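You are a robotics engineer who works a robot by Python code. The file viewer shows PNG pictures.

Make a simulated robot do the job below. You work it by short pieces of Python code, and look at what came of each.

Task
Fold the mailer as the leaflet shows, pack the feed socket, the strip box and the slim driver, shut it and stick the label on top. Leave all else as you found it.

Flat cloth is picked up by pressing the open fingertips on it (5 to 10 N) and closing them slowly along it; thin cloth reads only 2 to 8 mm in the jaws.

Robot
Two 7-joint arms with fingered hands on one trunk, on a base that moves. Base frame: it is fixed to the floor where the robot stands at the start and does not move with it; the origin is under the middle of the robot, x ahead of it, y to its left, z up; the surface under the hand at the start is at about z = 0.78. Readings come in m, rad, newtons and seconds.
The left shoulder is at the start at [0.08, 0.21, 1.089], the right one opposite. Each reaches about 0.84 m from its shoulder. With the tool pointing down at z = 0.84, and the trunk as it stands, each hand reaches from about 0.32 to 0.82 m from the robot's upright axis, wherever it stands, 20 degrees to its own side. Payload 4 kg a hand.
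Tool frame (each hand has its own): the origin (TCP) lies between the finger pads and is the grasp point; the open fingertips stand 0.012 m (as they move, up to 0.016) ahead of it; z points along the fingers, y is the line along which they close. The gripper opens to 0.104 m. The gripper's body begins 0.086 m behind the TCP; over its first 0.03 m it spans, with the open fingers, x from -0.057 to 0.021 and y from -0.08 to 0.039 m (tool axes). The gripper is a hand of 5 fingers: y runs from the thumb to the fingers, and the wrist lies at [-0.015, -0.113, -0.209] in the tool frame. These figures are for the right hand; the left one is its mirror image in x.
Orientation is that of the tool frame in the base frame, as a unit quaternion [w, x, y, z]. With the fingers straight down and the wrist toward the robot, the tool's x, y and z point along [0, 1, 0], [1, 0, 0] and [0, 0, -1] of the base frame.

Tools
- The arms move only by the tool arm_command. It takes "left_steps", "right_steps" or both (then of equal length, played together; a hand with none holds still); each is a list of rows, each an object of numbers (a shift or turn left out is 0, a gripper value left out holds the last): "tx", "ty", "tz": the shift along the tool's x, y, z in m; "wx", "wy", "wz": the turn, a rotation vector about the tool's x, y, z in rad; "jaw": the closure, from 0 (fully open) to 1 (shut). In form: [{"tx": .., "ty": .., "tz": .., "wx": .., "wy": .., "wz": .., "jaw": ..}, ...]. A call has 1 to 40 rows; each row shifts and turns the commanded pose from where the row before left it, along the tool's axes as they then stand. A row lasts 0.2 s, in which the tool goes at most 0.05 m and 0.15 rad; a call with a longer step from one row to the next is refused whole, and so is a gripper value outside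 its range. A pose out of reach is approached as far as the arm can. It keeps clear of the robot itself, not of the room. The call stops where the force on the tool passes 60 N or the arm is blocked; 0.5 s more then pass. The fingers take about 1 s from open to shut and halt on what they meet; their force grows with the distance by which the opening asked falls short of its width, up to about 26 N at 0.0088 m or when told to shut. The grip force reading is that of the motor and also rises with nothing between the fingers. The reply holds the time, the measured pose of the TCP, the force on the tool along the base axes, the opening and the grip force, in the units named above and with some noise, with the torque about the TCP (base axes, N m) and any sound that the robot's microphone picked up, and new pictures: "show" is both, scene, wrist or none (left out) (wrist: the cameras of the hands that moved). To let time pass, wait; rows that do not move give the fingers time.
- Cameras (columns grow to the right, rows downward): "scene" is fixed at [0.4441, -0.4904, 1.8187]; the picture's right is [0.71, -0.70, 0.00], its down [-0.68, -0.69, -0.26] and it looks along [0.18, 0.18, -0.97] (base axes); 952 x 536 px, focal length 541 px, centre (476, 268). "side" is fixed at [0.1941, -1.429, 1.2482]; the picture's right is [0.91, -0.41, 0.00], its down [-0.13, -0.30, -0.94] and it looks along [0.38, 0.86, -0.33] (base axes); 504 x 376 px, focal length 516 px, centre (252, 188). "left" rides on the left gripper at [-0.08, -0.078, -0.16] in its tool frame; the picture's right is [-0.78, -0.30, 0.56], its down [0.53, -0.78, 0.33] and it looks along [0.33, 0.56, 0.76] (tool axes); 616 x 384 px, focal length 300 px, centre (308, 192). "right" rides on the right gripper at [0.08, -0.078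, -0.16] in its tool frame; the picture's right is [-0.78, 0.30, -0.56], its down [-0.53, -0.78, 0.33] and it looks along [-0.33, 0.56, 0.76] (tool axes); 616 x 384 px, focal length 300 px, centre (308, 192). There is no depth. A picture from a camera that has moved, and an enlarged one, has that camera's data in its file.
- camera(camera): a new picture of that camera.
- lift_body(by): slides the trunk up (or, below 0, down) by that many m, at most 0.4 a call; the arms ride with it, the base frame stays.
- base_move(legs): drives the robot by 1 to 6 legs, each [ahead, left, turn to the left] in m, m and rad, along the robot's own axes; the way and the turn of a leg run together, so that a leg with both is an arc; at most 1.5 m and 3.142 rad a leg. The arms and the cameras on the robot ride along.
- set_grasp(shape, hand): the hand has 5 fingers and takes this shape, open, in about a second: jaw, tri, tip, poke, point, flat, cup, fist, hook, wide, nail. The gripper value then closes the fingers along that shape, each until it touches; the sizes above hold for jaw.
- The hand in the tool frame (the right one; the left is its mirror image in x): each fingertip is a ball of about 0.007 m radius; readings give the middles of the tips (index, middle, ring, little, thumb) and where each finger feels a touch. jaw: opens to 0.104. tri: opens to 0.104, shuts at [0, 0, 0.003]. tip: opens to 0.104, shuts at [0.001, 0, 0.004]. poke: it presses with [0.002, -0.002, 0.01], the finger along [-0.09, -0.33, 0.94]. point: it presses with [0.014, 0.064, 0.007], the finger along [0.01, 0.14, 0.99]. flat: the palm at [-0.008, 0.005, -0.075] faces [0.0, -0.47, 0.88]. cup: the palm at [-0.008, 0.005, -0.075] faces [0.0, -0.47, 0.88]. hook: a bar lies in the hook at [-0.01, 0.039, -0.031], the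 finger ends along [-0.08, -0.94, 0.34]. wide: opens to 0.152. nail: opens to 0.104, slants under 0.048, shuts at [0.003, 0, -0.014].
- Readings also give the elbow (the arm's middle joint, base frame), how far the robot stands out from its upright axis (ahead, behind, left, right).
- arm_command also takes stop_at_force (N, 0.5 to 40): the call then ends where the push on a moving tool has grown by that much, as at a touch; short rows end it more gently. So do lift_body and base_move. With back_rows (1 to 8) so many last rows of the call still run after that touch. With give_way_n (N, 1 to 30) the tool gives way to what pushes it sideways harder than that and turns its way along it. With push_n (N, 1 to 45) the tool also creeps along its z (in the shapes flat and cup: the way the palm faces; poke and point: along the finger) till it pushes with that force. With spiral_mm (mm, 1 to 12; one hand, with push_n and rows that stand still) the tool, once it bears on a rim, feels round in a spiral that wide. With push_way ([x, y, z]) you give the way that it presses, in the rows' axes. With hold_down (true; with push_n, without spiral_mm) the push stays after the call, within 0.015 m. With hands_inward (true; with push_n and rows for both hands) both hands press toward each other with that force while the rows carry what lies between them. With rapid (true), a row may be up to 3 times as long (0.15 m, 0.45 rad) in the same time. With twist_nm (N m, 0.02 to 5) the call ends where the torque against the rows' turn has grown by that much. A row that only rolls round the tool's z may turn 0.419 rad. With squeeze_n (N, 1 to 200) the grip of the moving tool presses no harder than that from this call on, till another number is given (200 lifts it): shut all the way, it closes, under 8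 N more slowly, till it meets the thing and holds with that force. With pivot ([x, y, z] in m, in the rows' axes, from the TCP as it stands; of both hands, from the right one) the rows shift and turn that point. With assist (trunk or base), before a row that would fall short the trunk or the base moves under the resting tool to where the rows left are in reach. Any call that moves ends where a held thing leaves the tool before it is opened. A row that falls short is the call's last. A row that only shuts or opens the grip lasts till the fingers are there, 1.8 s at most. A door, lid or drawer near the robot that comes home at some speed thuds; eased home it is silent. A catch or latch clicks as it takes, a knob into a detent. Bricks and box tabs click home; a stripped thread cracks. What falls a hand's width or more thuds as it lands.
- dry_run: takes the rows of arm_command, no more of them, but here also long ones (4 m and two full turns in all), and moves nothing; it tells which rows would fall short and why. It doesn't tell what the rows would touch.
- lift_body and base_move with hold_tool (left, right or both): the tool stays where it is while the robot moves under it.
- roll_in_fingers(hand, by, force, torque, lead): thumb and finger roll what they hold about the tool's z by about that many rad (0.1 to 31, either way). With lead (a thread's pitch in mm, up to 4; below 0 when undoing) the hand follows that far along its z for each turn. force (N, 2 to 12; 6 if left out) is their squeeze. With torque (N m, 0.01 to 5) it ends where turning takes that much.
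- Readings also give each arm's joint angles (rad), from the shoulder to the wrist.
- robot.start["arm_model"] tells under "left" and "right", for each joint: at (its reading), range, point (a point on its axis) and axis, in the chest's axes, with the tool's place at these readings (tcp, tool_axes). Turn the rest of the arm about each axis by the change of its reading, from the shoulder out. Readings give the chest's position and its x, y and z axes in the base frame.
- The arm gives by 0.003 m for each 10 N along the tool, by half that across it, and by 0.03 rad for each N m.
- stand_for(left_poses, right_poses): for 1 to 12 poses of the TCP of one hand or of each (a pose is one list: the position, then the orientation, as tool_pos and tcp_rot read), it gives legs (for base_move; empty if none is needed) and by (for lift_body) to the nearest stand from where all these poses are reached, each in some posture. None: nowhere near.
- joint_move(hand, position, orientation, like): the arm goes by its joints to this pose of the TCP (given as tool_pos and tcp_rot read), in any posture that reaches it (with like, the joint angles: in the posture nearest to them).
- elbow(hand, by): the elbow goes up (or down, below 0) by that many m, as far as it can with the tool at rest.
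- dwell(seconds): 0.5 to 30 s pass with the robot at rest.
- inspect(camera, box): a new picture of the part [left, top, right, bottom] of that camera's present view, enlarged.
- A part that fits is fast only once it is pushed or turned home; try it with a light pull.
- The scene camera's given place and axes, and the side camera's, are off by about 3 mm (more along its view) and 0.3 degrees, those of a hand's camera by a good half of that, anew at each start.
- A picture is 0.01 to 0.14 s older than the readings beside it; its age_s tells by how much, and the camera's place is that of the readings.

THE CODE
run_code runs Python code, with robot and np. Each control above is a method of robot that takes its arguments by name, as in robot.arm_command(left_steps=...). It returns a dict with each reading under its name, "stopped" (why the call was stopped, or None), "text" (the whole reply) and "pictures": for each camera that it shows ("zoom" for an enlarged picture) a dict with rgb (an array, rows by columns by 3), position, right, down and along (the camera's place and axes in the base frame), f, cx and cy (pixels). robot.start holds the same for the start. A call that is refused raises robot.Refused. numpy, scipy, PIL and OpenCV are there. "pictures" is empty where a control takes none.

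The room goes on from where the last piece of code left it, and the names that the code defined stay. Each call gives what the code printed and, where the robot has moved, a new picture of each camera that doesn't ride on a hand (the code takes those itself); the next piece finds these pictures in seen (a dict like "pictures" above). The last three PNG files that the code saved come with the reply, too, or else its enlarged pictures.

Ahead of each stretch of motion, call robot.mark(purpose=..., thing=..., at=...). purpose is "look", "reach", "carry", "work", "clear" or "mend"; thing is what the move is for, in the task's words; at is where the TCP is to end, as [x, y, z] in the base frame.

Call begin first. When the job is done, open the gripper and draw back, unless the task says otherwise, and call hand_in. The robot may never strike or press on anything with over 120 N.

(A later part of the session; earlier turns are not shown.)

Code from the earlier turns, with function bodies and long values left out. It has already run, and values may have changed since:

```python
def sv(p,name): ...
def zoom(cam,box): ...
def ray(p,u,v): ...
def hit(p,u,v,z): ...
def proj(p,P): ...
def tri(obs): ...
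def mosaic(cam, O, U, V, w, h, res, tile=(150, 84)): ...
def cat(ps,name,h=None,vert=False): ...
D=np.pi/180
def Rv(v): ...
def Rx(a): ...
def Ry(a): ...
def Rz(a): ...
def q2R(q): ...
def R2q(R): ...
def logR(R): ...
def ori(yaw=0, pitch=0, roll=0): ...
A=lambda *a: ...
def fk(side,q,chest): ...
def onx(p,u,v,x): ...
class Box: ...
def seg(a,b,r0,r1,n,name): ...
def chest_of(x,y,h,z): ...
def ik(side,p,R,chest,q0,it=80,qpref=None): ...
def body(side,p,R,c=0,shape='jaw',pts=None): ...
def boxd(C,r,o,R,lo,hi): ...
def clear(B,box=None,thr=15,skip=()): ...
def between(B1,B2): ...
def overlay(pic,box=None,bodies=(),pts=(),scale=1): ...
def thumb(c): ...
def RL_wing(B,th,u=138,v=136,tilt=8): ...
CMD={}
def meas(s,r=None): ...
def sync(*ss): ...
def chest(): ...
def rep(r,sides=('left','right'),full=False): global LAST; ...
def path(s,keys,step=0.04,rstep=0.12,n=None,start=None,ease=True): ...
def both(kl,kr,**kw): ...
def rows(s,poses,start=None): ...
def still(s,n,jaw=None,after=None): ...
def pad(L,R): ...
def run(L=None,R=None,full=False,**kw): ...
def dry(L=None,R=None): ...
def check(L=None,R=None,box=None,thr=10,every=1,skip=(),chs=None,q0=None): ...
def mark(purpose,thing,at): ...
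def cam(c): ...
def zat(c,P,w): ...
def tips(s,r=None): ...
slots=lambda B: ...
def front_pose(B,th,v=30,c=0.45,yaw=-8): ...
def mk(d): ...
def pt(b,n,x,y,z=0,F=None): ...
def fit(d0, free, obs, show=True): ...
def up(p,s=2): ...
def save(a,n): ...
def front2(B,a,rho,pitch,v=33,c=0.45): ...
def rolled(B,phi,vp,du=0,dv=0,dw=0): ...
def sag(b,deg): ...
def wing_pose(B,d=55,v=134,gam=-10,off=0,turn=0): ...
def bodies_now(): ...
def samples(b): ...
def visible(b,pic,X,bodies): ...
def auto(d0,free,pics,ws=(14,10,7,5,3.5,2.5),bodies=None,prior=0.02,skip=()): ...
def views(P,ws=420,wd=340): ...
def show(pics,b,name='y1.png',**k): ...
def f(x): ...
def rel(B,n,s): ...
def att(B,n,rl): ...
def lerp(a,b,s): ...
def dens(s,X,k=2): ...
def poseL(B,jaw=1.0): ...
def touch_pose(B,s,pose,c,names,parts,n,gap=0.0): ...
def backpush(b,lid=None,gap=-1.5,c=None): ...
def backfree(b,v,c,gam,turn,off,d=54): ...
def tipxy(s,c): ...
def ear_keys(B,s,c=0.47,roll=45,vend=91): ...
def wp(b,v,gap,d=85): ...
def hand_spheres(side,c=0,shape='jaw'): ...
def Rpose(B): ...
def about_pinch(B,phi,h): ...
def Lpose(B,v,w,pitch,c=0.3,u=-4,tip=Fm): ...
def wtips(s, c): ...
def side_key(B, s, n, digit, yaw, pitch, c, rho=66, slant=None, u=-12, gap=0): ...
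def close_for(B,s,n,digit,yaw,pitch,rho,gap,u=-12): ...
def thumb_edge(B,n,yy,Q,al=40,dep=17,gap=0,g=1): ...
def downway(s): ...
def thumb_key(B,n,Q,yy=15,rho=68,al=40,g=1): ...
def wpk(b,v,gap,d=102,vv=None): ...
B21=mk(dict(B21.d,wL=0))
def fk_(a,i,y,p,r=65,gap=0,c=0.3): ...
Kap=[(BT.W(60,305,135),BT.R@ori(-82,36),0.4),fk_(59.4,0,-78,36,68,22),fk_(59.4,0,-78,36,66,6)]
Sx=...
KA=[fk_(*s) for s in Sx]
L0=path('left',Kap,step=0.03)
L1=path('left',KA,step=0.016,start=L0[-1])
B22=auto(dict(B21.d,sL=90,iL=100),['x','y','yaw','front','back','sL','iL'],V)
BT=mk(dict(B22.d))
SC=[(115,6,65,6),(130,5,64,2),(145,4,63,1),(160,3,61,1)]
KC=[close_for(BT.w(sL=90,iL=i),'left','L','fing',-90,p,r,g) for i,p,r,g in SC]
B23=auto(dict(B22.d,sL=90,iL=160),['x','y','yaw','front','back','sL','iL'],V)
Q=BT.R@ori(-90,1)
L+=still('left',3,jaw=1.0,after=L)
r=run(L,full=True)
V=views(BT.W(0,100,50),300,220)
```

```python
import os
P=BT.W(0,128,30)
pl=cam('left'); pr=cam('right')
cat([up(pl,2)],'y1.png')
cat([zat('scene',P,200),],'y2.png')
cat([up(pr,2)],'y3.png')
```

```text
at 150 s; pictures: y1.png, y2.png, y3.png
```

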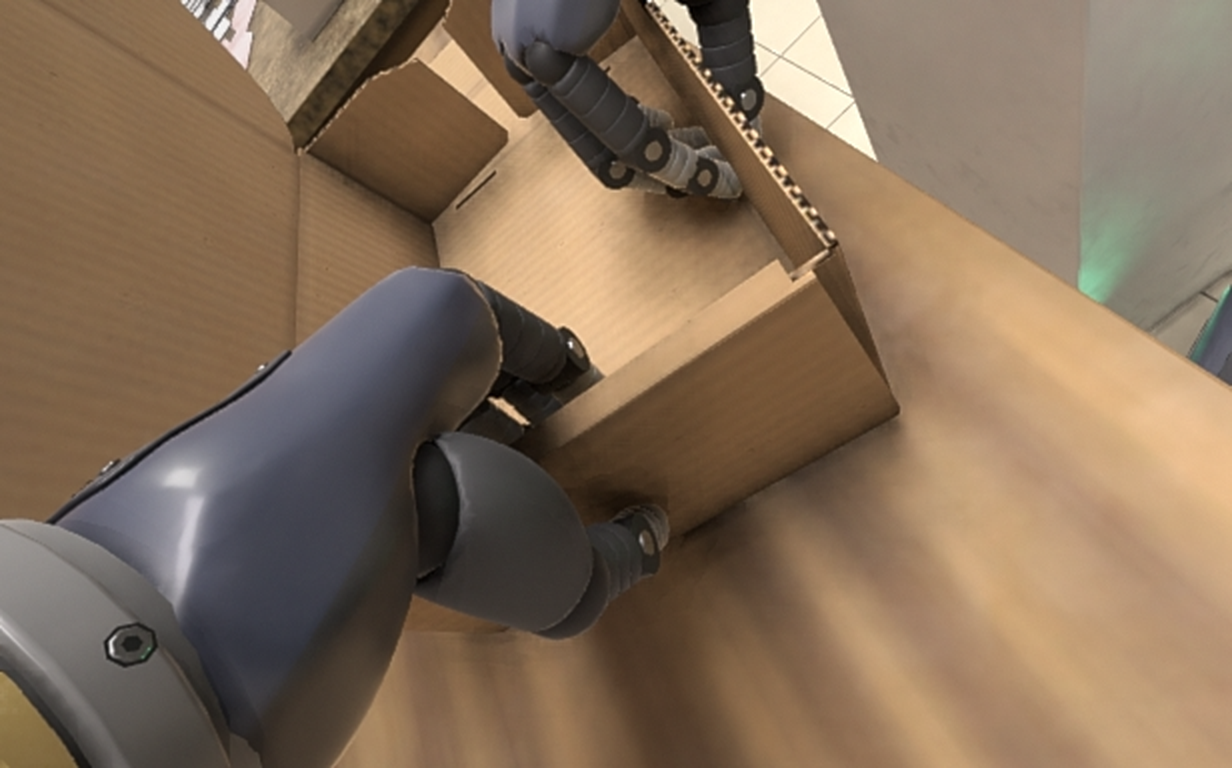

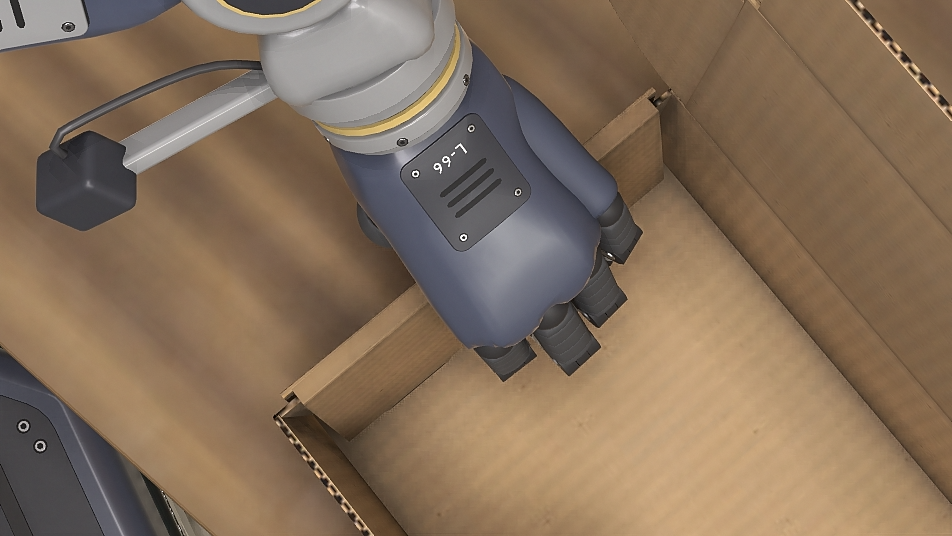

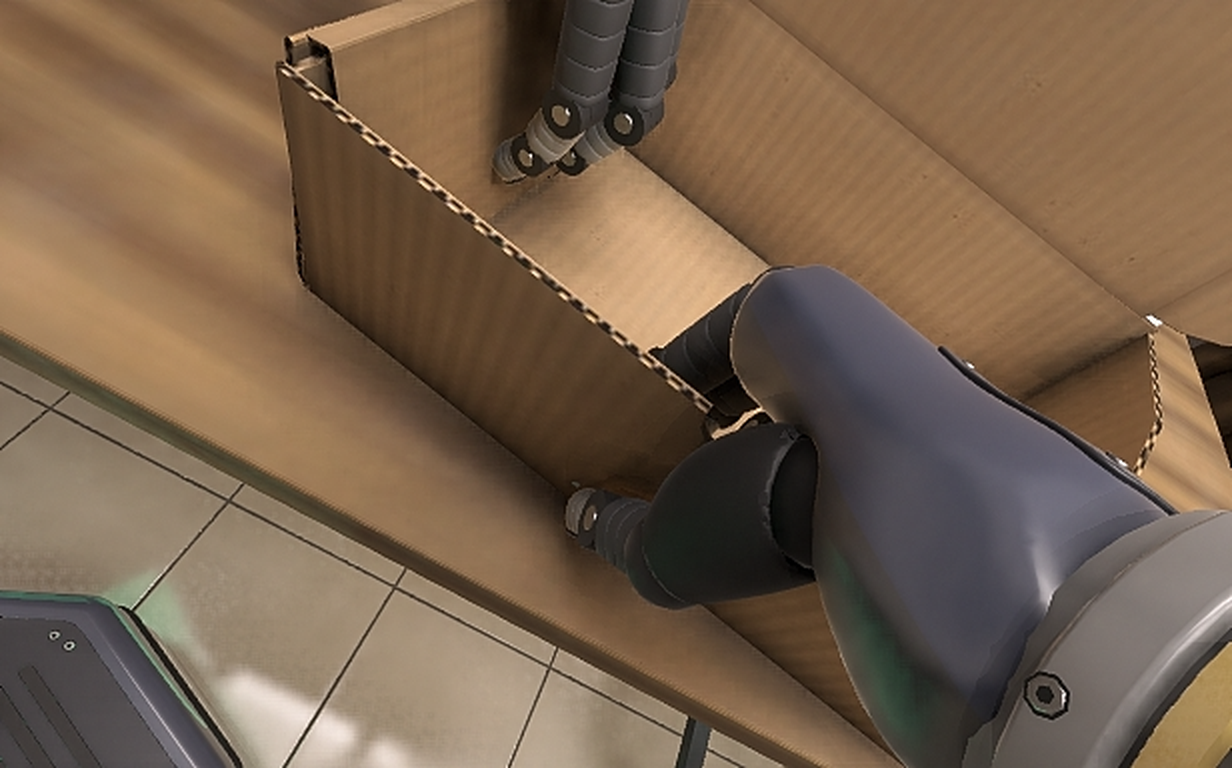

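```python
print(os.getcwd(), os.listdir('.'))
z1=zat('scene',BT.W(-50,118,5),70)
z2=zat('scene',BT.W(55,118,5),70)
z3=zat('right',BT.W(30,118,5),110)
z4=zat('right',BT.W(-80,128,80),110)
cat([z1,z2],'y1.png'); cat([z3,z4],'y2.png')
cat([zat('side',BT.W(0,128,40),120)],'y3.png')
```

```text
/workdir/runs/start0 ['now.json', '.link', 'lib3.py', '.new', 'y1.png', 'lib4.py', '.mark', '.shown', 'y3.png', 'z3.png', 'z1.png', 'y2.png', 'lib.py', 'lib2.py', 'printed.txt', 'lib5.py', 'pics', 'z2.png']
at 150 s; pictures: y1.png, y2.png, y3.png
```

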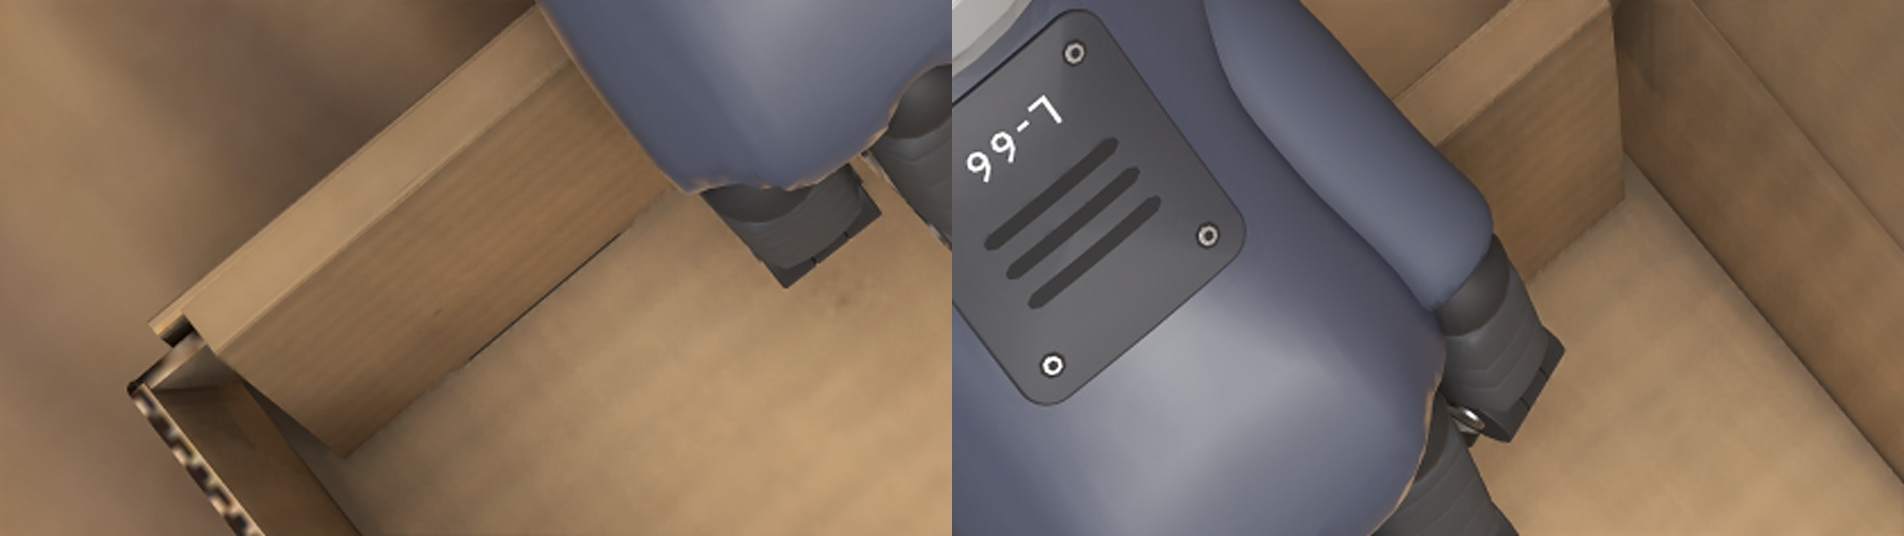

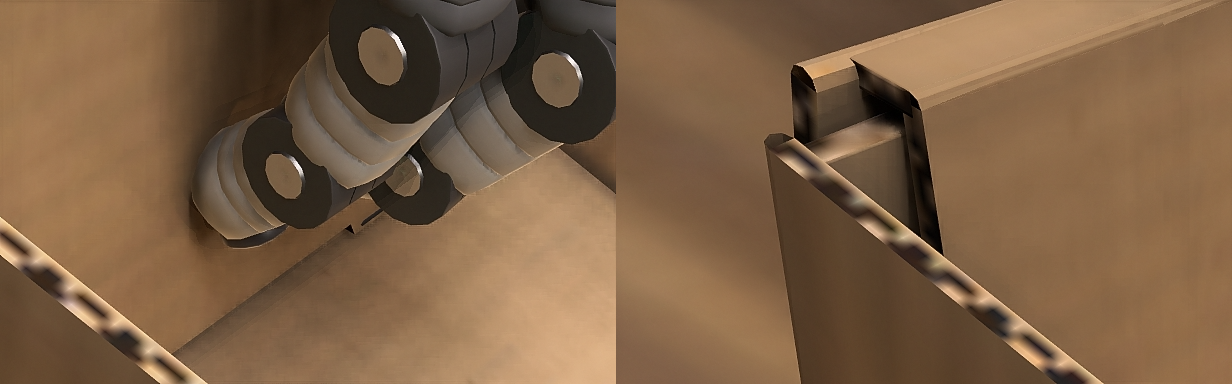

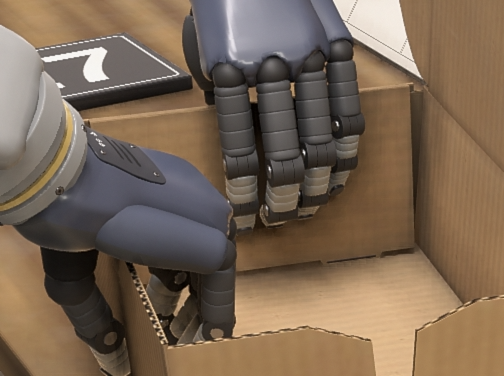

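View /workdir/runs/start0/lib2.py

```text
     1	
     2	TZ=0.780; TH=0.0025
     3	class Box:
     4	    def __init__(s,x,y,yaw,roll=0,**ang):
     5	        s.p=A(x,y,TZ+TH); s.R=Rz(yaw)
     6	        s.a=dict(front=0,back=0,lid=0,tuck=0,wL=0,wR=0,eFL=0,eFR=0,eBL=0,eBR=0,sL=0,sR=0,iL=0,iR=0); s.a.update(ang)
     7	        if roll:
     8	            piv=s.W(0,-133*np.sign(roll),0); s.R=Rz(yaw)@Rx(roll); s.p=piv+s.R@A(0,0.133*np.sign(roll),0)
     9	    def W(s,u,v,w=0): return s.p+s.R@A(u,v,w)/1000
    10	    def L(s,P): return (np.asarray(P)-s.p)@s.R*1000
    11	    def w(s,**k):
    12	        import copy; b=copy.deepcopy(s); b.a.update(k); return b
    13	    def frames(s):
    14	        a=s.a; F={}
    15	        def ch(par,o,zrot,ang):  # child frame: x outward from the hinge, z inner normal
    16	            Rp,pp=par; return (Rp@Rz(zrot)@Ry(-ang), pp+Rp@A(*o,0)/1000)
    17	        F['base']=(s.R,s.p)
    18	        F['front']=ch(F['base'],(-87,0),180,a['front']); F['back']=ch(F['base'],(87,0),0,a['back'])
    19	        F['lid']=ch(F['back'],(88,0),0,a['lid']); F['tuck']=ch(F['lid'],(169,0),0,a['tuck'])
    20	        for n,g in(('L',1),('R',-1)):
    21	            F['w'+n]=ch(F['lid'],(0,122*g),90*g,a['w'+n]); F['eB'+n]=ch(F['back'],(0,130*g),90*g,a['eB'+n]); F['eF'+n]=ch(F['front'],(0,-130*g),-90*g,a['eF'+n])
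    22	            F['s'+n]=ch(F['base'],(0,133*g),90*g,a['s'+n]); F['p'+n]=ch(F['s'+n],(89,0),0,a['i'+n]/2); F['i'+n]=ch(F['p'+n],(7,0),0,a['i'+n]/2)
    23	        return F
    24	    def polys(s):
    25	        rect=lambda l,h:[(0,-h),(l,-h),(l,h),(0,h)]
    26	        wing=[(0,3),(12,4),(26,10),(42,20),(58,37),(79,68),(79,129),(0,163)]
    27	        ear=[(0,2),(82,4),(82,68),(57,80),(0,85)]
    28	        P={'base':[(-87,-133),(87,-133),(87,133),(-87,133)],'front':rect(87,130),'back':rect(88,130),'lid':rect(169,122),
    29	           'tuck':[(0,-118),(65,-118),(78,-112),(82,-100),(82,100),(78,112),(65,118),(0,118)]}
    30	        for n,g in(('L',1),('R',-1)):
    31	            P['w'+n]=[(x,-g*y) for x,y in wing];P['eB'+n]=[(x,-g*y) for x,y in ear];P['eF'+n]=[(x,g*y) for x,y in ear]
    32	            P['s'+n]=rect(89,87);P['p'+n]=rect(7,84);P['i'+n]=[(0,-84),(84,-81),(84,81),(0,84)]
    33	        return P
    34	    def world(s):
    35	        F=s.frames(); return {n:np.array([F[n][1]+F[n][0]@A(x,y,0)/1000 for x,y in p]) for n,p in s.polys().items()}
    36	    def dist(s,C,r):
    37	        F=s.frames(); out={}
    38	        for n,p in s.polys().items():
    39	            R,o=F[n]; l=(C-o)@R*1000; l[:,2]+=1.25; p=np.array(p,float); q=np.roll(p,-1,0); e=q-p
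    40	            d=l[:,None,:2]-p[None]; t=np.clip((d*e).sum(-1)/(e*e).sum(-1),0,1)
    41	            d2=np.linalg.norm(d-t[...,None]*e,axis=-1).min(1); cr=e[None,:,0]*d[...,1]-e[None,:,1]*d[...,0]
    42	            d2[(cr>=0).all(1)|(cr<=0).all(1)]=0
    43	            out[n]=np.hypot(d2,l[:,2])-1.25-r*1000
    44	        return out
    45	def seg(a,b,r0,r1,n,name): return [(*(np.array(a)+(np.array(b)-np.array(a))*t),r0+(r1-r0)*t,name) for t in np.linspace(0,1,n)]
    46	def hand_spheres(side,c=0,shape='jaw'):
    47	    S=[]
    48	    if shape=='jaw':
    49	        tt=A(0,-0.06+0.052*c,0.002+0.001*c); tb=A(0,-0.033,-0.085)
    50	        S+=seg(tt,tt+(tb-tt)*0.25,0.008,0.010,4,'thumb')+seg(tt+(tb-tt)*0.25,tb,0.011,0.016,7,'thumb')
    51	        for x,xm,z0,z1,zm,y1 in[(0.006,0.012,0.003,0.004,-0.070,0.007),(-0.011,-0.008,0.004,0.004,-0.068,0.007),(-0.028,-0.027,0,0,-0.071,0.008),(-0.043,-0.046,-0.019,-0.012,-0.08,0.01)]:
    52	            tip=A(x,0.059+(y1-0.059)*c,z0+(z1-z0)*c); m=A(xm,0.032+(zm+0.07),zm); pip=(tip+m)/2+A(0,0.014 if x>-0.04 else 0.003,-0.004)
    53	            S+=seg(tip,pip,0.007,0.009,6,'fing')+seg(pip,m,0.009,0.011,4,'fing')
    54	    elif shape in('point','poke','fist'):
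    55	        for x in(0.012,-0.008,-0.027,-0.046):
    56	            if x>0 and shape!='fist':
    57	                if shape=='point': S+=seg(A(0.014,0.063,0.0),A(0.013,0.057,-0.04),0.007,0.009,6,'idx')+seg(A(0.013,0.057,-0.04),A(0.012,0.032,-0.07),0.009,0.011,4,'idx')
    58	                else: S+=seg(A(0.002,0,0.003),A(0.008,0.022,-0.032),0.007,0.009,6,'idx')+seg(A(0.008,0.022,-0.032),A(0.012,0.03,-0.07),0.009,0.011,4,'idx')
    59	            else: S+=seg(A(x,0.03,-0.07),A(x,0.015,-0.028),0.011,0.01,4,'fing')+seg(A(x,0.015,-0.028),A(x,-0.015,-0.04),0.01,0.009,4,'fing')
    60	        S+=seg(A(0,-0.033,-0.085),A(0.01,-0.025,-0.04),0.016,0.012,4,'thumb')+seg(A(0.01,-0.025,-0.04),A(-0.005,-0.005,-0.022),0.012,0.009,4,'thumb')
    61	    for x in(0.008,-0.01,-0.027,-0.044): S+=seg(A(x,0.022,-0.08),A(x*0.6-0.006,-0.04,-0.112),0.013,0.021,5,'palm')
    62	    S+=seg(A(-0.015,-0.062,-0.14),A(-0.015,-0.114,-0.209),0.038,0.046,4,'wrist')
    63	    S+=seg(A(0.02,-0.085,-0.17),A(0.07,-0.085,-0.17),0.01,0.01,4,'cam')+[(0.084,-0.085,-0.17,0.024,'cam')]
    64	    C=np.array([s[:3] for s in S]); 
    65	    if side=='left': C[:,0]*=-1
    66	    return C,np.array([s[3] for s in S]),[s[4] for s in S]
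    67	def chest_of(x,y,h,z): return (Rz(h),A(x,y,z)+Rz(h)@A(0.004,0,0))
    68	def ik(side,p,R,chest,q0,it=80,qpref=None):
    69	    q=np.array(q0,float); rg=np.array(AM[side]['range'])
    70	    for k in range(it):
    71	        pp,RR,pts,axs=fk(side,q,chest)
    72	        e=np.r_[p-pp,0.3*logR(R@RR.T)]
    73	        J=np.vstack([np.cross(axs,pp-pts).T,0.3*axs.T])
    74	        if np.linalg.norm(e)<2e-4 and (qpref is None or k>12): break
    75	        Ji=J.T@np.linalg.inv(J@J.T+2e-4*np.eye(6)); dq=Ji@e
    76	        mid=rg.mean(1);hw=(rg[:,1]-rg[:,0])/2; g=-((q-mid)/hw)**9*0.15
    77	        if qpref is not None: g=g+0.1*(np.array(qpref)-q)
    78	        if k<it-15: dq+=(np.eye(7)-Ji@J)@g
    79	        m=np.abs(dq).max(); 
    80	        if m>0.3: dq*=0.3/m
    81	        q=np.clip(q+dq,rg[:,0],rg[:,1])
    82	    pp,RR,pts,axs=fk(side,q,chest)
    83	    return q,np.linalg.norm(np.r_[p-pp,0.3*logR(R@RR.T)]),pts
    84	def body(side,p,R,c=0,shape='jaw',pts=None):
    85	    C,r,n=hand_spheres(side,c,shape); C=C@R.T+p
    86	    if pts is not None:
    87	        S=seg(pts[5],pts[3],0.043,0.045,8,'fore')+seg(pts[3],pts[1],0.052,0.05,7,'upper')
    88	        C=np.vstack([C,[s[:3] for s in S]]); r=np.r_[r,[s[3] for s in S]]; n=n+[s[4] for s in S]
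    89	    return C,r,n
    90	def boxd(C,r,o,R,lo,hi):
    91	    l=(C-o)@R; d=np.maximum(np.maximum(np.array(lo)-l,l-np.array(hi)),0); return (np.linalg.norm(d,axis=1)-r)*1000
    92	Rr=Rz(5.1)
    93	Ul=A(0.0419,-0.4196,0);Ul/=np.linalg.norm(Ul);Vl=A(0.1478,0.0139,0.2636);Vl/=np.linalg.norm(Vl)
    94	OBS={'cab':(A(0.199,-0.602,0),Rr,(-0.7,-0.31,0),(0.005,0,0.95)),
    95	     'table':(A(0.336,0.333,0),Rr,(0,-1.27,0.75),(0.655,0,TZ)),
    96	     'leaf':(A(0.7111,-0.2376,0.783),np.c_[Ul,Vl,np.cross(Ul,Vl)],(-0.425,0,-0.004),(0,0.303,0.004)),
    97	     'leafback':(A(0.7111,-0.2376,0.78),Rr,(0.1,0.03,0),(0.19,0.4,0.15)),
    98	     'plate':(A(0.48,-0.086,0.78),Rr,(-0.073,-0.06,0),(0.073,0.06,0.014)),
    99	     'disp':(A(0.912,-0.71,0.78),Rr,(0,-0.125,0),(0.125,0,0.075)),
   100	     'wall':(A(1.103,-0.869,0),Rr,(0.01,-1,0),(1,2,3))}
   101	def clear(B,box=None,thr=15,skip=()):
   102	    C,r,n=B; out={}
   103	    ds={k:boxd(C,r,*v) for k,v in OBS.items()}
   104	    if box is not None: ds.update(box.dist(C,r))
   105	    n=np.array(n)
   106	    for k,d in ds.items():
   107	        if k in skip: continue
   108	        for nm in set(n[d<thr]): out[nm+'-'+k]=int(round(d[n==nm].min()))
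   109	    return out
   110	def between(B1,B2):
   111	    d=np.linalg.norm(B1[0][:,None]-B2[0][None],axis=-1)-B1[1][:,None]-B2[1][None]; i,j=np.unravel_index(d.argmin(),d.shape)
   112	    return int(d.min()*1000),B1[2][i],B2[2][j]
   113	def overlay(pic,box=None,bodies=(),pts=(),scale=1):
   114	    im=Image.fromarray(np.asarray(pic['rgb']).astype(np.uint8)); im=im.resize((im.width*scale,im.height*scale),Image.LANCZOS); d=ImageDraw.Draw(im)
   115	    if box is not None:
   116	        for n,P in box.world().items():
   117	            uv=proj(pic,P)*scale; d.line([tuple(x) for x in uv]+[tuple(uv[0])],fill=(255,0,0),width=1)
   118	    for (C,r,n),col in zip(bodies,[(0,200,255),(0,255,0),(255,255,0),(255,0,255)]):
   119	        uv=proj(pic,C)*scale; a=(C-pic['position'])@pic['along']
   120	        for (u,v),rr in zip(uv,r*pic['f']/a*scale):
   121	            if rr>0: d.ellipse([u-rr,v-rr,u+rr,v+rr],outline=col)
   122	    for P in pts:
   123	        u,v=proj(pic,P)*scale; d.line([u-6,v,u+6,v],fill=(255,0,255));d.line([u,v-6,u,v+6],fill=(255,0,255))
   124	    return np.asarray(im)
   125	
```

View /workdir/runs/start0/lib3.py

```text
     1	
     2	from scipy.interpolate import PchipInterpolator
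     3	CMD={}; JAW={'left':0.0,'right':0.0}; SHAPE={'left':'jaw','right':'jaw'}; LAST=None
     4	def meas(s,r=None):
     5	    r=r or LAST; return np.array(r[s+'_tool_pos']),q2R(r[s+'_tcp_rot'])
     6	def sync(*ss):
     7	    for s in ss or('left','right'): CMD[s]=meas(s)
     8	def chest(): return (np.array(LAST['chest axes']).T,np.array(LAST['chest position']))
     9	def rep(r,sides=('left','right'),full=False):
    10	    global LAST; LAST=r
    11	    known=('left_','right_','clock','trunk','robot x','stands','chest')
    12	    extra=[l for l in r['text'].split('\n') if not l.startswith(known)]
    13	    print('t',r['clock'],'stopped',r['stopped'],extra if extra else '')
    14	    for s in sides:
    15	        p,R=meas(s,r); e=(p-CMD[s][0])*1000 if s in CMD else p*0; er=logR(R@CMD[s][1].T)/D if s in CMD else p*0
    16	        print(' ',s[0],p.round(4),'dev',e.round(1),er.round(1),'F',r[s+'_wrist_force'],'w',r[s+'_gripper_width'],'g',r[s+'_gripper_force'],'el',np.round(r[s+'_elbow'],2),{k:v for k,v in r.items() if k.startswith(s) and ('touch' in k or 'mean' in k)})
    17	        if full: print('    q',r[s+'_joint angles'],'tips',r[s+'_fingertips'],'T',r[s+'_wrist_torque'])
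    18	    return r
    19	def path(s,keys,step=0.04,rstep=0.12,n=None,start=None,ease=True):
    20	    p0,R0_,j0=start if start is not None else (*CMD[s],JAW[s])
    21	    P=[np.array(p0)];RS=[R0_];J=[j0]
    22	    for k in keys:
    23	        P.append(np.array(k[0],float)); RS.append(k[1] if k[1] is not None else RS[-1]); J.append(k[2] if len(k)>2 and k[2] is not None else J[-1])
    24	    T=[0]
    25	    for i in range(1,len(P)): T.append(T[-1]+max(np.linalg.norm(P[i]-P[i-1])/step,np.linalg.norm(logR(RS[i-1].T@RS[i]))/rstep,abs(J[i]-J[i-1])/0.25,1e-3))
    26	    T=np.array(T); N=n or max(1,int(np.ceil(T[-1]*(1.15 if ease else 1)-1e-6)))
    27	    f=PchipInterpolator(T,np.array(P)); sl=Slerp(T,Rot.from_matrix(np.array(RS)))
    28	    while True:
    29	        x=np.linspace(0,1,N+1)[1:]
    30	        if ease: x=0.65*x+0.35*(3*x*x-2*x**3)
    31	        t=np.clip(x*T[-1],0,T[-1]); out=list(zip(f(t),sl(t).as_matrix(),np.interp(t,T,J)))
    32	        pr=[(P[0],RS[0])]+out
    33	        if all(np.linalg.norm(b[0]-a[0])<0.0495 and np.linalg.norm(logR(a[1].T@b[1]))<0.148 for a,b in zip(pr,pr[1:])): return out
    34	        N+=1
    35	def both(kl,kr,**kw):
    36	    a=path('left',kl,**kw); b=path('right',kr,**kw); n=max(len(a),len(b))
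    37	    while True:
    38	        a=path('left',kl,n=n,**kw); b=path('right',kr,n=n,**kw)
    39	        if len(a)==len(b): return a,b
    40	        n=max(len(a),len(b))
    41	def rows(s,poses,start=None):
    42	    p,R=start or CMD[s]; out=[]; j=JAW[s]
    43	    for q,Q,jj in poses:
    44	        t=R.T@(q-p); w=logR(R.T@Q); d=dict(zip(('tx','ty','tz','wx','wy','wz'),[round(float(x),6) for x in(*t,*w)]))
    45	        if abs(jj-j)>1e-6: d['jaw']=float(np.clip(jj,0,1)); j=jj
    46	        out.append(d); p,R=q,Q
    47	    return out
    48	def still(s,n,jaw=None,after=None):
    49	    p,R,j=after[-1] if after else (*CMD[s],JAW[s]); return [(p,R,j if jaw is None else jaw)]*n
    50	def pad(L,R):
    51	    if L and R:
    52	        n=max(len(L),len(R)); L=L+[L[-1]]*(n-len(L)); R=R+[R[-1]]*(n-len(R))
    53	    return L,R
    54	def run(L=None,R=None,full=False,**kw):
    55	    L,R=pad(L,R); n=len(L or R)
    56	    for i in range(0,n,40):
    57	        a={}
    58	        for s,X in(('left',L),('right',R)):
    59	            if X: a[s+'_steps']=rows(s,X[i:i+40])
    60	        r=robot.arm_command(**a,**kw)
    61	        for s,X in(('left',L),('right',R)):
    62	            if X: x=X[i:i+40][-1]; CMD[s]=(x[0],x[1]); JAW[s]=x[2]
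    63	        rep(r,full=full)
    64	        if r['stopped']: break
    65	    return r
    66	def dry(L=None,R=None):
    67	    L,R=pad(L,R); a={}
    68	    for s,X in(('left',L),('right',R)):
    69	        if X:
    70	            if len(X)>40: X=X[1::2]+([X[-1]] if len(X)%2 else [])
    71	            a[s+'_steps']=rows(s,X)
    72	    print('DRY',robot.dry_run(**a)['text'])
    73	def check(L=None,R=None,box=None,thr=10,every=1,skip=(),chs=None,q0=None):
    74	    L,R=pad(L,R); n=len(L or R); chs=chs or chest(); q=q0 or {s:np.array(LAST[s+'_joint angles']) for s in('left','right')}; worst={}; mb=(999,)
    75	    for i in list(range(0,n,every))+[n-1]:
    76	        Bs=[]; bx=box(i) if callable(box) else box
    77	        for s,X in(('left',L),('right',R)):
    78	            p,Q,j=X[i] if X else (*CMD[s],JAW[s])
    79	            q[s],e,pts=ik(s,p,Q,chs,q[s],it=40)
    80	            if e>0.003: worst.setdefault(s[0]+' IK',[]).append((-int(e*1000),i))
    81	            B=body(s,p,Q,j,SHAPE[s] if SHAPE[s] in('point','poke','fist') else 'jaw',pts); Bs.append(B)
    82	            for k,v in clear(B,bx,thr,skip).items(): worst.setdefault(s[0]+' '+k,[]).append((v,i))
    83	        mb=min(mb,between(*Bs)+(i,))
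    84	    print('n',n,'hands',mb,'q',{s[0]:q[s].round(2).tolist() for s in q}); print({k:'%d@%d[%d-%d]'%(*min(v),v[0][1],v[-1][1]) for k,v in worst.items()})
    85	def mark(purpose,thing,at): robot.mark(purpose=purpose,thing=thing,at=[round(float(x),4) for x in at])
    86	def cam(c): return robot.camera(camera=c)['pictures'][c]
    87	def zat(c,P,w):
    88	    b=cam(c); H,W=b['rgb'].shape[:2]; u,v=proj(b,P); h=w*H/W
    89	    x=int(np.clip(u-w/2,0,W-w)); y=int(np.clip(v-h/2,0,H-h)); return zoom(c,[x,y,int(x+w),int(y+h)])
    90	
```

View /workdir/runs/start0/lib.py

```text
     1	
     2	import numpy as np, cv2
     3	from PIL import Image, ImageDraw
     4	from scipy.spatial.transform import Rotation as Rot, Slerp
     5	D=np.pi/180
     6	def Rv(v): return Rot.from_rotvec(np.asarray(v,float)).as_matrix()
     7	def Rx(a): return Rv([a*D,0,0])
     8	def Ry(a): return Rv([0,a*D,0])
     9	def Rz(a): return Rv([0,0,a*D])
    10	def q2R(q): return Rot.from_quat([q[1],q[2],q[3],q[0]]).as_matrix()
    11	def R2q(R):
    12	    q=Rot.from_matrix(R).as_quat(); return [float(q[3]),float(q[0]),float(q[1]),float(q[2])]
    13	def logR(R): return Rot.from_matrix(R).as_rotvec()
    14	R0=np.array([[0,1,0],[1,0,0],[0,0,-1.]])
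    15	def ori(yaw=0,pitch=0,roll=0):
    16	    # pitch>0: fingers' way tilts forward (along tool y); roll about the heading
    17	    return Rz(yaw)@Rx(roll)@Ry(-pitch)@R0
    18	A=lambda *a: np.array(a,float)
    19	
```

```python
import inspect as _i
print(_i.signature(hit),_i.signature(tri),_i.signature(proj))
pics=views(BT.W(0,60,40),300,250)
d=dict(BT.d); d.update(sL=90,iL=178)
B24=auto(d,['x','y','yaw','front','back','sL','iL'],pics,ws=(7,5,3.5,2.5))
show(pics,B24)
def H(p,u,v,z): 
    o=p['position']; dd=p['along']+p['right']*(u-p['cx'])/p['f']+p['down']*(v-p['cy'])/p['f']; return o+dd*(z-o[2])/dd[2]
for nm,p,u,v,z in[('in bot front',z1,345,457,0.784),('in bot rear',z2,670,200,0.784),('slot a',z1,470,360,0.7825),('slot b',z1,620,235,0.7825),('spine in',z1,215,355,0.872),('spine out',z1,187,315,0.872),('outer',z1,150,323,0.872),('frontcorner',z1,130,388,0.869)]:
    print(nm,B24.L(H(p,u,v,z)).round(1))
```

```text
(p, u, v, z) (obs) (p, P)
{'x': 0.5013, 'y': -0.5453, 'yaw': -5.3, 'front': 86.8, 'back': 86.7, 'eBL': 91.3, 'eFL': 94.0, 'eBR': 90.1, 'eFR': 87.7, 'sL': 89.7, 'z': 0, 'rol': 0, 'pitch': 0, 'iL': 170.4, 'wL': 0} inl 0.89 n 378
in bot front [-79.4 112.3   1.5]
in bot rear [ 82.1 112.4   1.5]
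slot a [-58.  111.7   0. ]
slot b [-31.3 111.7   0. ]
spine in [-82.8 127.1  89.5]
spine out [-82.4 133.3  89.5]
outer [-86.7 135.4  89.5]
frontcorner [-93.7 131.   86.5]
at 150 s; pictures: y1.png
```

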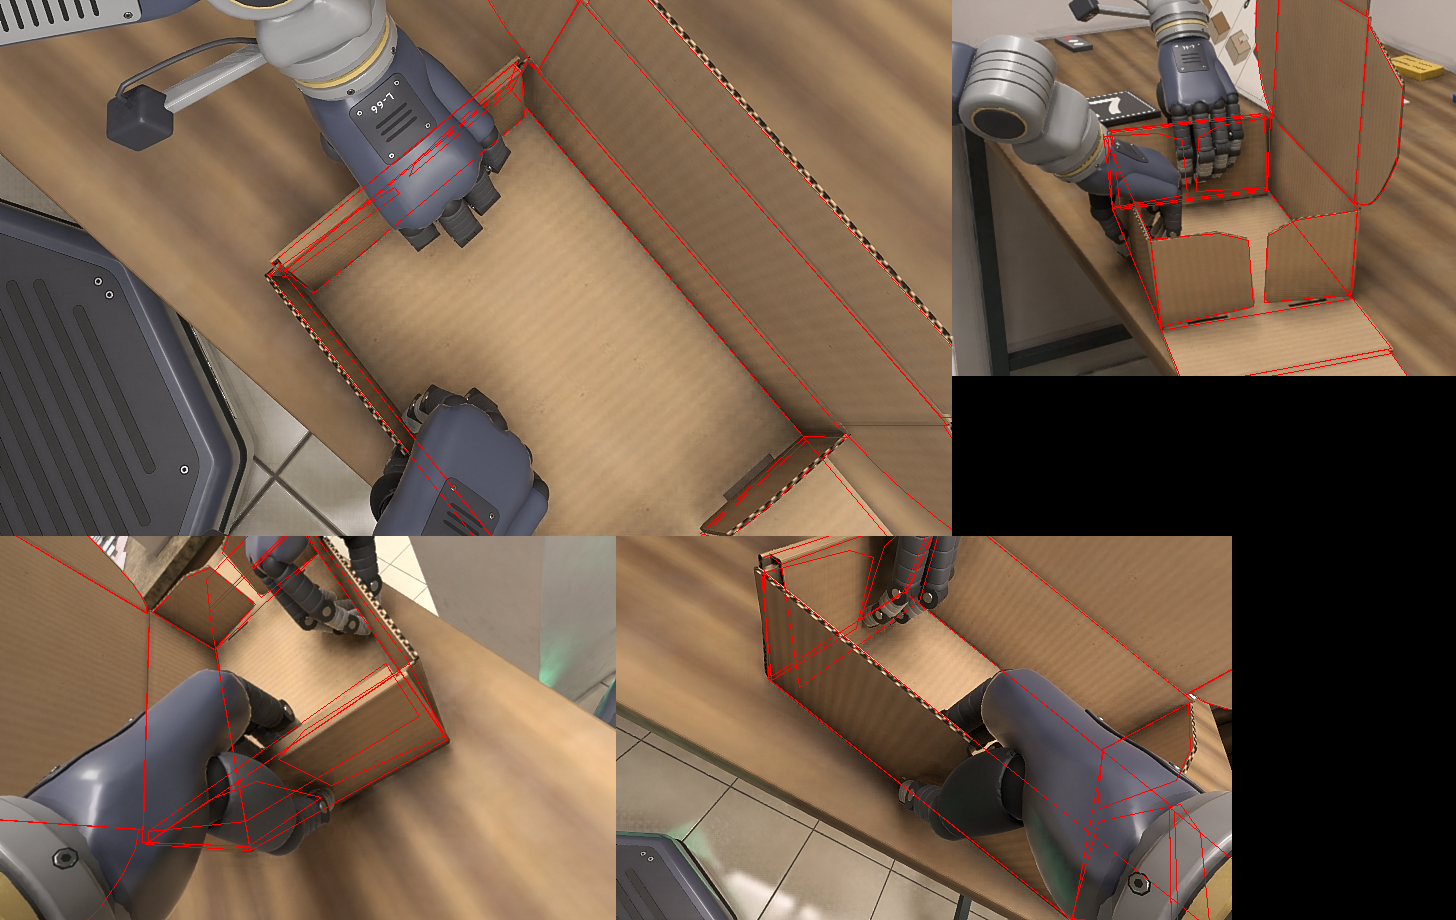

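```python
p,R=CMD['left']; print((meas('left')[0]-p)*1000)
Bq=B24
Rn=Rv(Bq.R[:,0]*(-9*D))@R
pn=p+Bq.R@A(0,0.003,0.004)
L=path('left',[(pn,Rn,1.0)],n=4)
L+=still('left',2,after=L)
mark('work','mailer: left inner side panel into its slots',pn)
r=run(L,None,full=True)
```

```text
[0.08667069 0.06941891 0.8       ]
t 151.7 stopped None ["left joints allow a turn about the tool's z of: [2.094, -4.014]"]
  l [ 0.506  -0.4134  0.8189] dev [-0.8  0.8 -1.6] [ 0.3 -0.  -0.2] F [0.7, 3.1, 0.0] w 0.0128 g 25.8 el [ 0.27 -0.12  1.01] {'left_mean force': [1.26, 3.37, -0.43], 'left_touch': [[-0.0045, 0.0068, 0.0024], [0.0112, 0.0081, 0.0012], [0.027, 0.0071, -0.0016], [0.0433, 0.0097, -0.0129], [-0.0003, -0.0024, 0.0024]]}
    q [-0.103, 0.291, -0.101, 1.216, 0.813, -1.229, -1.325] tips [[-0.0036, 0.0106, 0.0025], [0.0111, 0.0125, 0.002], [0.0274, 0.0134, -0.0008], [0.043, 0.0147, -0.0122], [-0.0001, -0.0069, 0.0012]] T [0.11, 0.07, -0.1]
  r [ 0.4153 -0.526   0.7974] dev [ 3.1 -0.4 -3.1] [-0.1 -0.1 -0.3] F [0.0, -1.8, 14.0] w 0.0 g 25.5 el [ 0.03 -0.48  1.  ] {'right_mean force': [-0.65, -0.71, 13.85], 'right_touch': [[0.0057, 0.0021, 0.0036], [-0.0079, -0.0011, 0.0029], [-0.0253, -0.0069, -0.001], None, [-0.0012, -0.0031, 0.0019]]}
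    q [-0.021, -0.117, 0.145, 1.588, 0.635, -1.042, -0.726] tips [[0.0051, 0.0052, 0.0032], [-0.0114, 0.0031, 0.002], [-0.0268, -0.0023, -0.0016], [-0.0414, 0.0028, -0.0131], [-0.0007, -0.0077, 0.0019]] T [0.01, 0.04, -0.09]
at 152 s; pictures: scene, side
```

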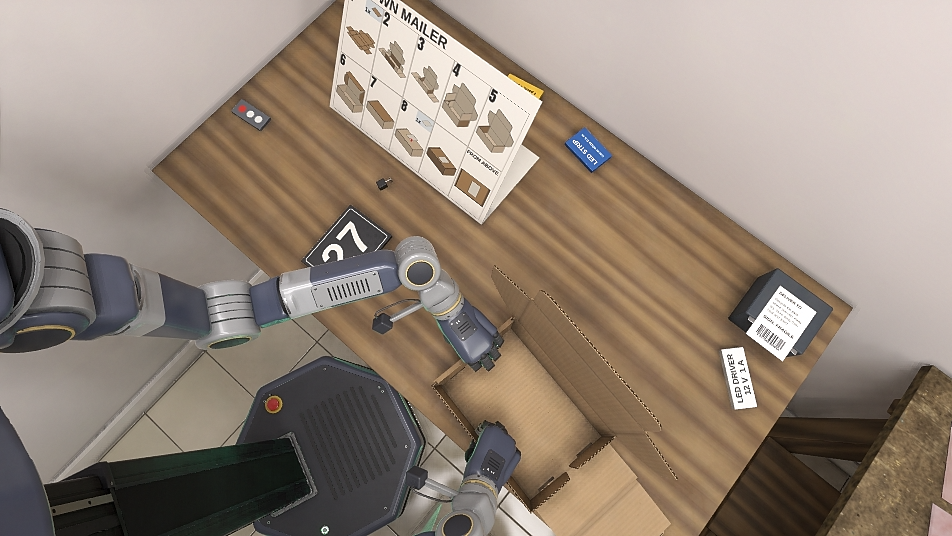

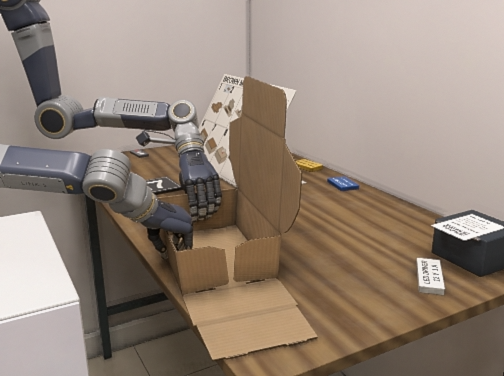

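```python
print(r['text']); print([k for k in r if 'sound' in k or 'mic' in k])
z1=zat('scene',BT.W(-50,118,5),70)
z2=zat('scene',BT.W(55,118,5),70)
z3=zat('right',BT.W(30,122,5),110)
z4=zat('right',BT.W(-80,128,80),110)
cat([z1,z2],'y1.png'); cat([z3,z4],'y2.png')
cat([zat('side',BT.W(30,128,10),84),zat('left',BT.W(-40,133,10),160)],'y3.png')
```

```text
clock: 151.7
left_tool_pos: [0.506, -0.4134, 0.8189]
left_tcp_rot: [0.084, 0.995, -0.046, -0.004]
left_wrist_force: [0.7, 3.1, 0.0]
left_mean force: [1.26, 3.37, -0.43]
left_wrist_torque: [0.11, 0.07, -0.1]
left_gripper_width: 0.0128
left_gripper_force: 25.8
left_shape: wide
left_fingertips: [[-0.0036, 0.0106, 0.0025], [0.0111, 0.0125, 0.002], [0.0274, 0.0134, -0.0008], [0.043, 0.0147, -0.0122], [-0.0001, -0.0069, 0.0012]]
left_touch: [[-0.0045, 0.0068, 0.0024], [0.0112, 0.0081, 0.0012], [0.027, 0.0071, -0.0016], [0.0433, 0.0097, -0.0129], [-0.0003, -0.0024, 0.0024]]
left_joint angles: [-0.103, 0.291, -0.101, 1.216, 0.813, -1.229, -1.325]
left_elbow: [0.2688, -0.1243, 1.0076]
right_tool_pos: [0.4153, -0.526, 0.7974]
right_tcp_rot: [-0.068, 0.642, 0.758, 0.088]
right_wrist_force: [0.0, -1.8, 14.0]
right_mean force: [-0.65, -0.71, 13.85]
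right_still pressing with: 14
right_wrist_torque: [0.01, 0.04, -0.09]
right_gripper_width: 0.0
right_gripper_force: 25.5
right_shape: jaw
right_fingertips: [[0.0051, 0.0052, 0.0032], [-0.0114, 0.0031, 0.002], [-0.0268, -0.0023, -0.0016], [-0.0414, 0.0028, -0.0131], [-0.0007, -0.0077, 0.0019]]
right_touch: [[0.0057, 0.0021, 0.0036], [-0.0079, -0.0011, 0.0029], [-0.0253, -0.0069, -0.001], -, [-0.0012, -0.0031, 0.0019]]
right_joint angles: [-0.021, -0.117, 0.145, 1.588, 0.635, -1.042, -0.726]
right_elbow: [0.0306, -0.4794, 1.0022]
left joints allow a turn about the tool's z of: [2.094, -4.014]
trunk travel left (down, up): [-0.673, 0.167]
robot x, y, heading: [0.0709, -0.2753, -0.306]
stands out: [0.523, 0.27, 0.281, 0.303]
chest position: [0.0703, -0.2723, 1.2989]
chest axes: [[0.953, -0.3031, -0.0006], [0.3031, 0.953, -0.0004], [0.0007, 0.0002, 1.0]]
[]
at 152 s; pictures: y1.png, y2.png, y3.png
```

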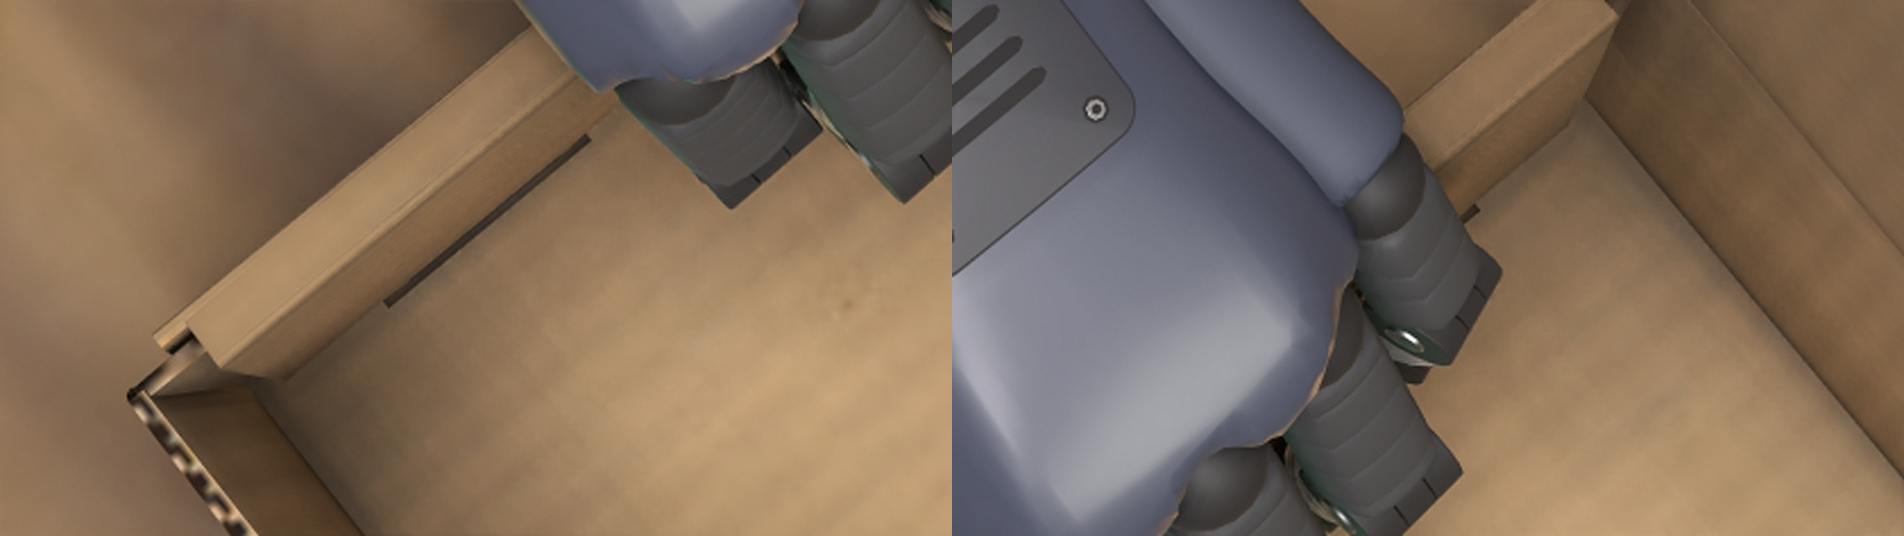

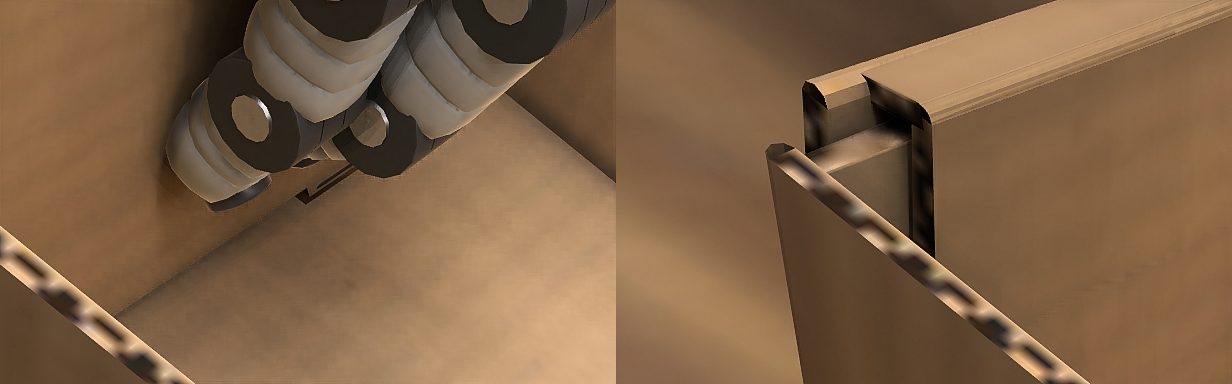

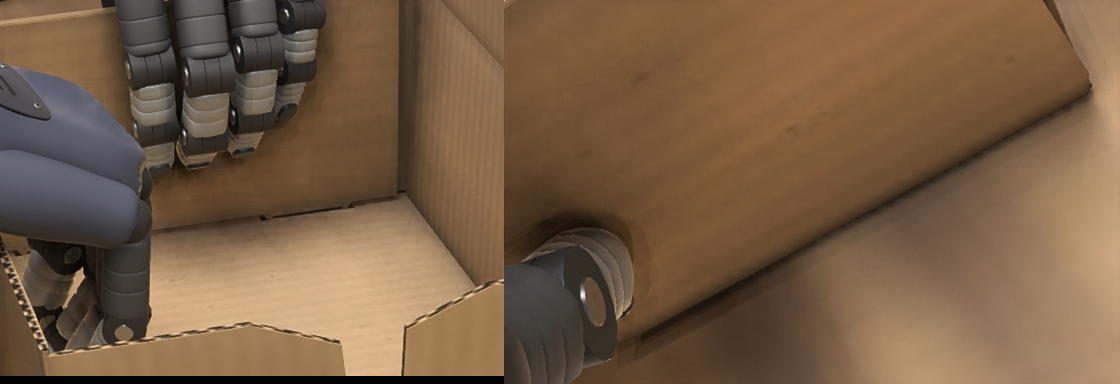

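```python
p,R=CMD['left']
Rn=Rv(Bq.R[:,0]*(11*D))@R
pn=p+Bq.R@A(0,0.0,-0.005)
L=path('left',[(pn,Rn,1.0)],n=4)
L+=still('left',2,after=L)
mark('work','mailer: left inner side panel into its slots',pn)
r=run(L,None,full=True)
z1=zat('scene',BT.W(-50,118,5),70)
z3=zat('right',BT.W(30,122,5),110)
z4=zat('right',BT.W(-80,128,80),110)
cat([z3,z4],'y2.png')
cat([zat('side',BT.W(30,128,10),84),z1],'y3.png')
```

```text
t 153.0 stopped None ["left joints allow a turn about the tool's z of: [1.571, -3.316]"]
  l [ 0.5063 -0.4139  0.8182] dev [-0.5  0.3  2.7] [-0.2 -0.2 -0.2] F [-0.8, 3.8, 8.0] w 0.0118 g 25.7 el [ 0.29 -0.13  1.01] {'left_mean force': [-0.78, 3.89, 7.44], 'left_touch': [[-0.0045, 0.0079, 0.0028], [0.011, 0.0075, 0.0009], [0.0269, 0.0067, -0.0013], None, [-0.0001, -0.003, 0.001]]}
    q [-0.155, 0.351, -0.162, 1.22, 0.618, -1.265, -1.14] tips [[-0.0047, 0.0105, 0.0037], [0.0107, 0.0117, -0.0002], [0.0275, 0.0139, -0.0011], [0.0415, 0.0132, -0.012], [-0.0001, -0.0069, 0.0012]] T [-0.03, 0.04, 0.0]
  r [ 0.4153 -0.526   0.7974] dev [ 3.1 -0.4 -3.1] [-0.1 -0.3 -0.3] F [0.5, -1.8, 13.3] w 0.0 g 25.7 el [ 0.03 -0.48  1.  ] {'right_mean force': [0.62, -1.21, 14.01], 'right_touch': [[0.006, 0.0019, 0.0046], [-0.0093, -0.0023, 0.0021], [-0.0257, -0.0062, -0.0015], None, [-0.0012, -0.0036, 0.0029]]}
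    q [-0.021, -0.115, 0.145, 1.585, 0.635, -1.04, -0.726] tips [[0.005, 0.0055, 0.0031], [-0.0114, 0.0031, 0.002], [-0.0268, -0.0023, -0.0016], [-0.0414, 0.0028, -0.0131], [-0.0007, -0.0077, 0.0019]] T [0.02, 0.04, -0.07]
at 153 s; pictures: scene, side, y2.png, y3.png
```

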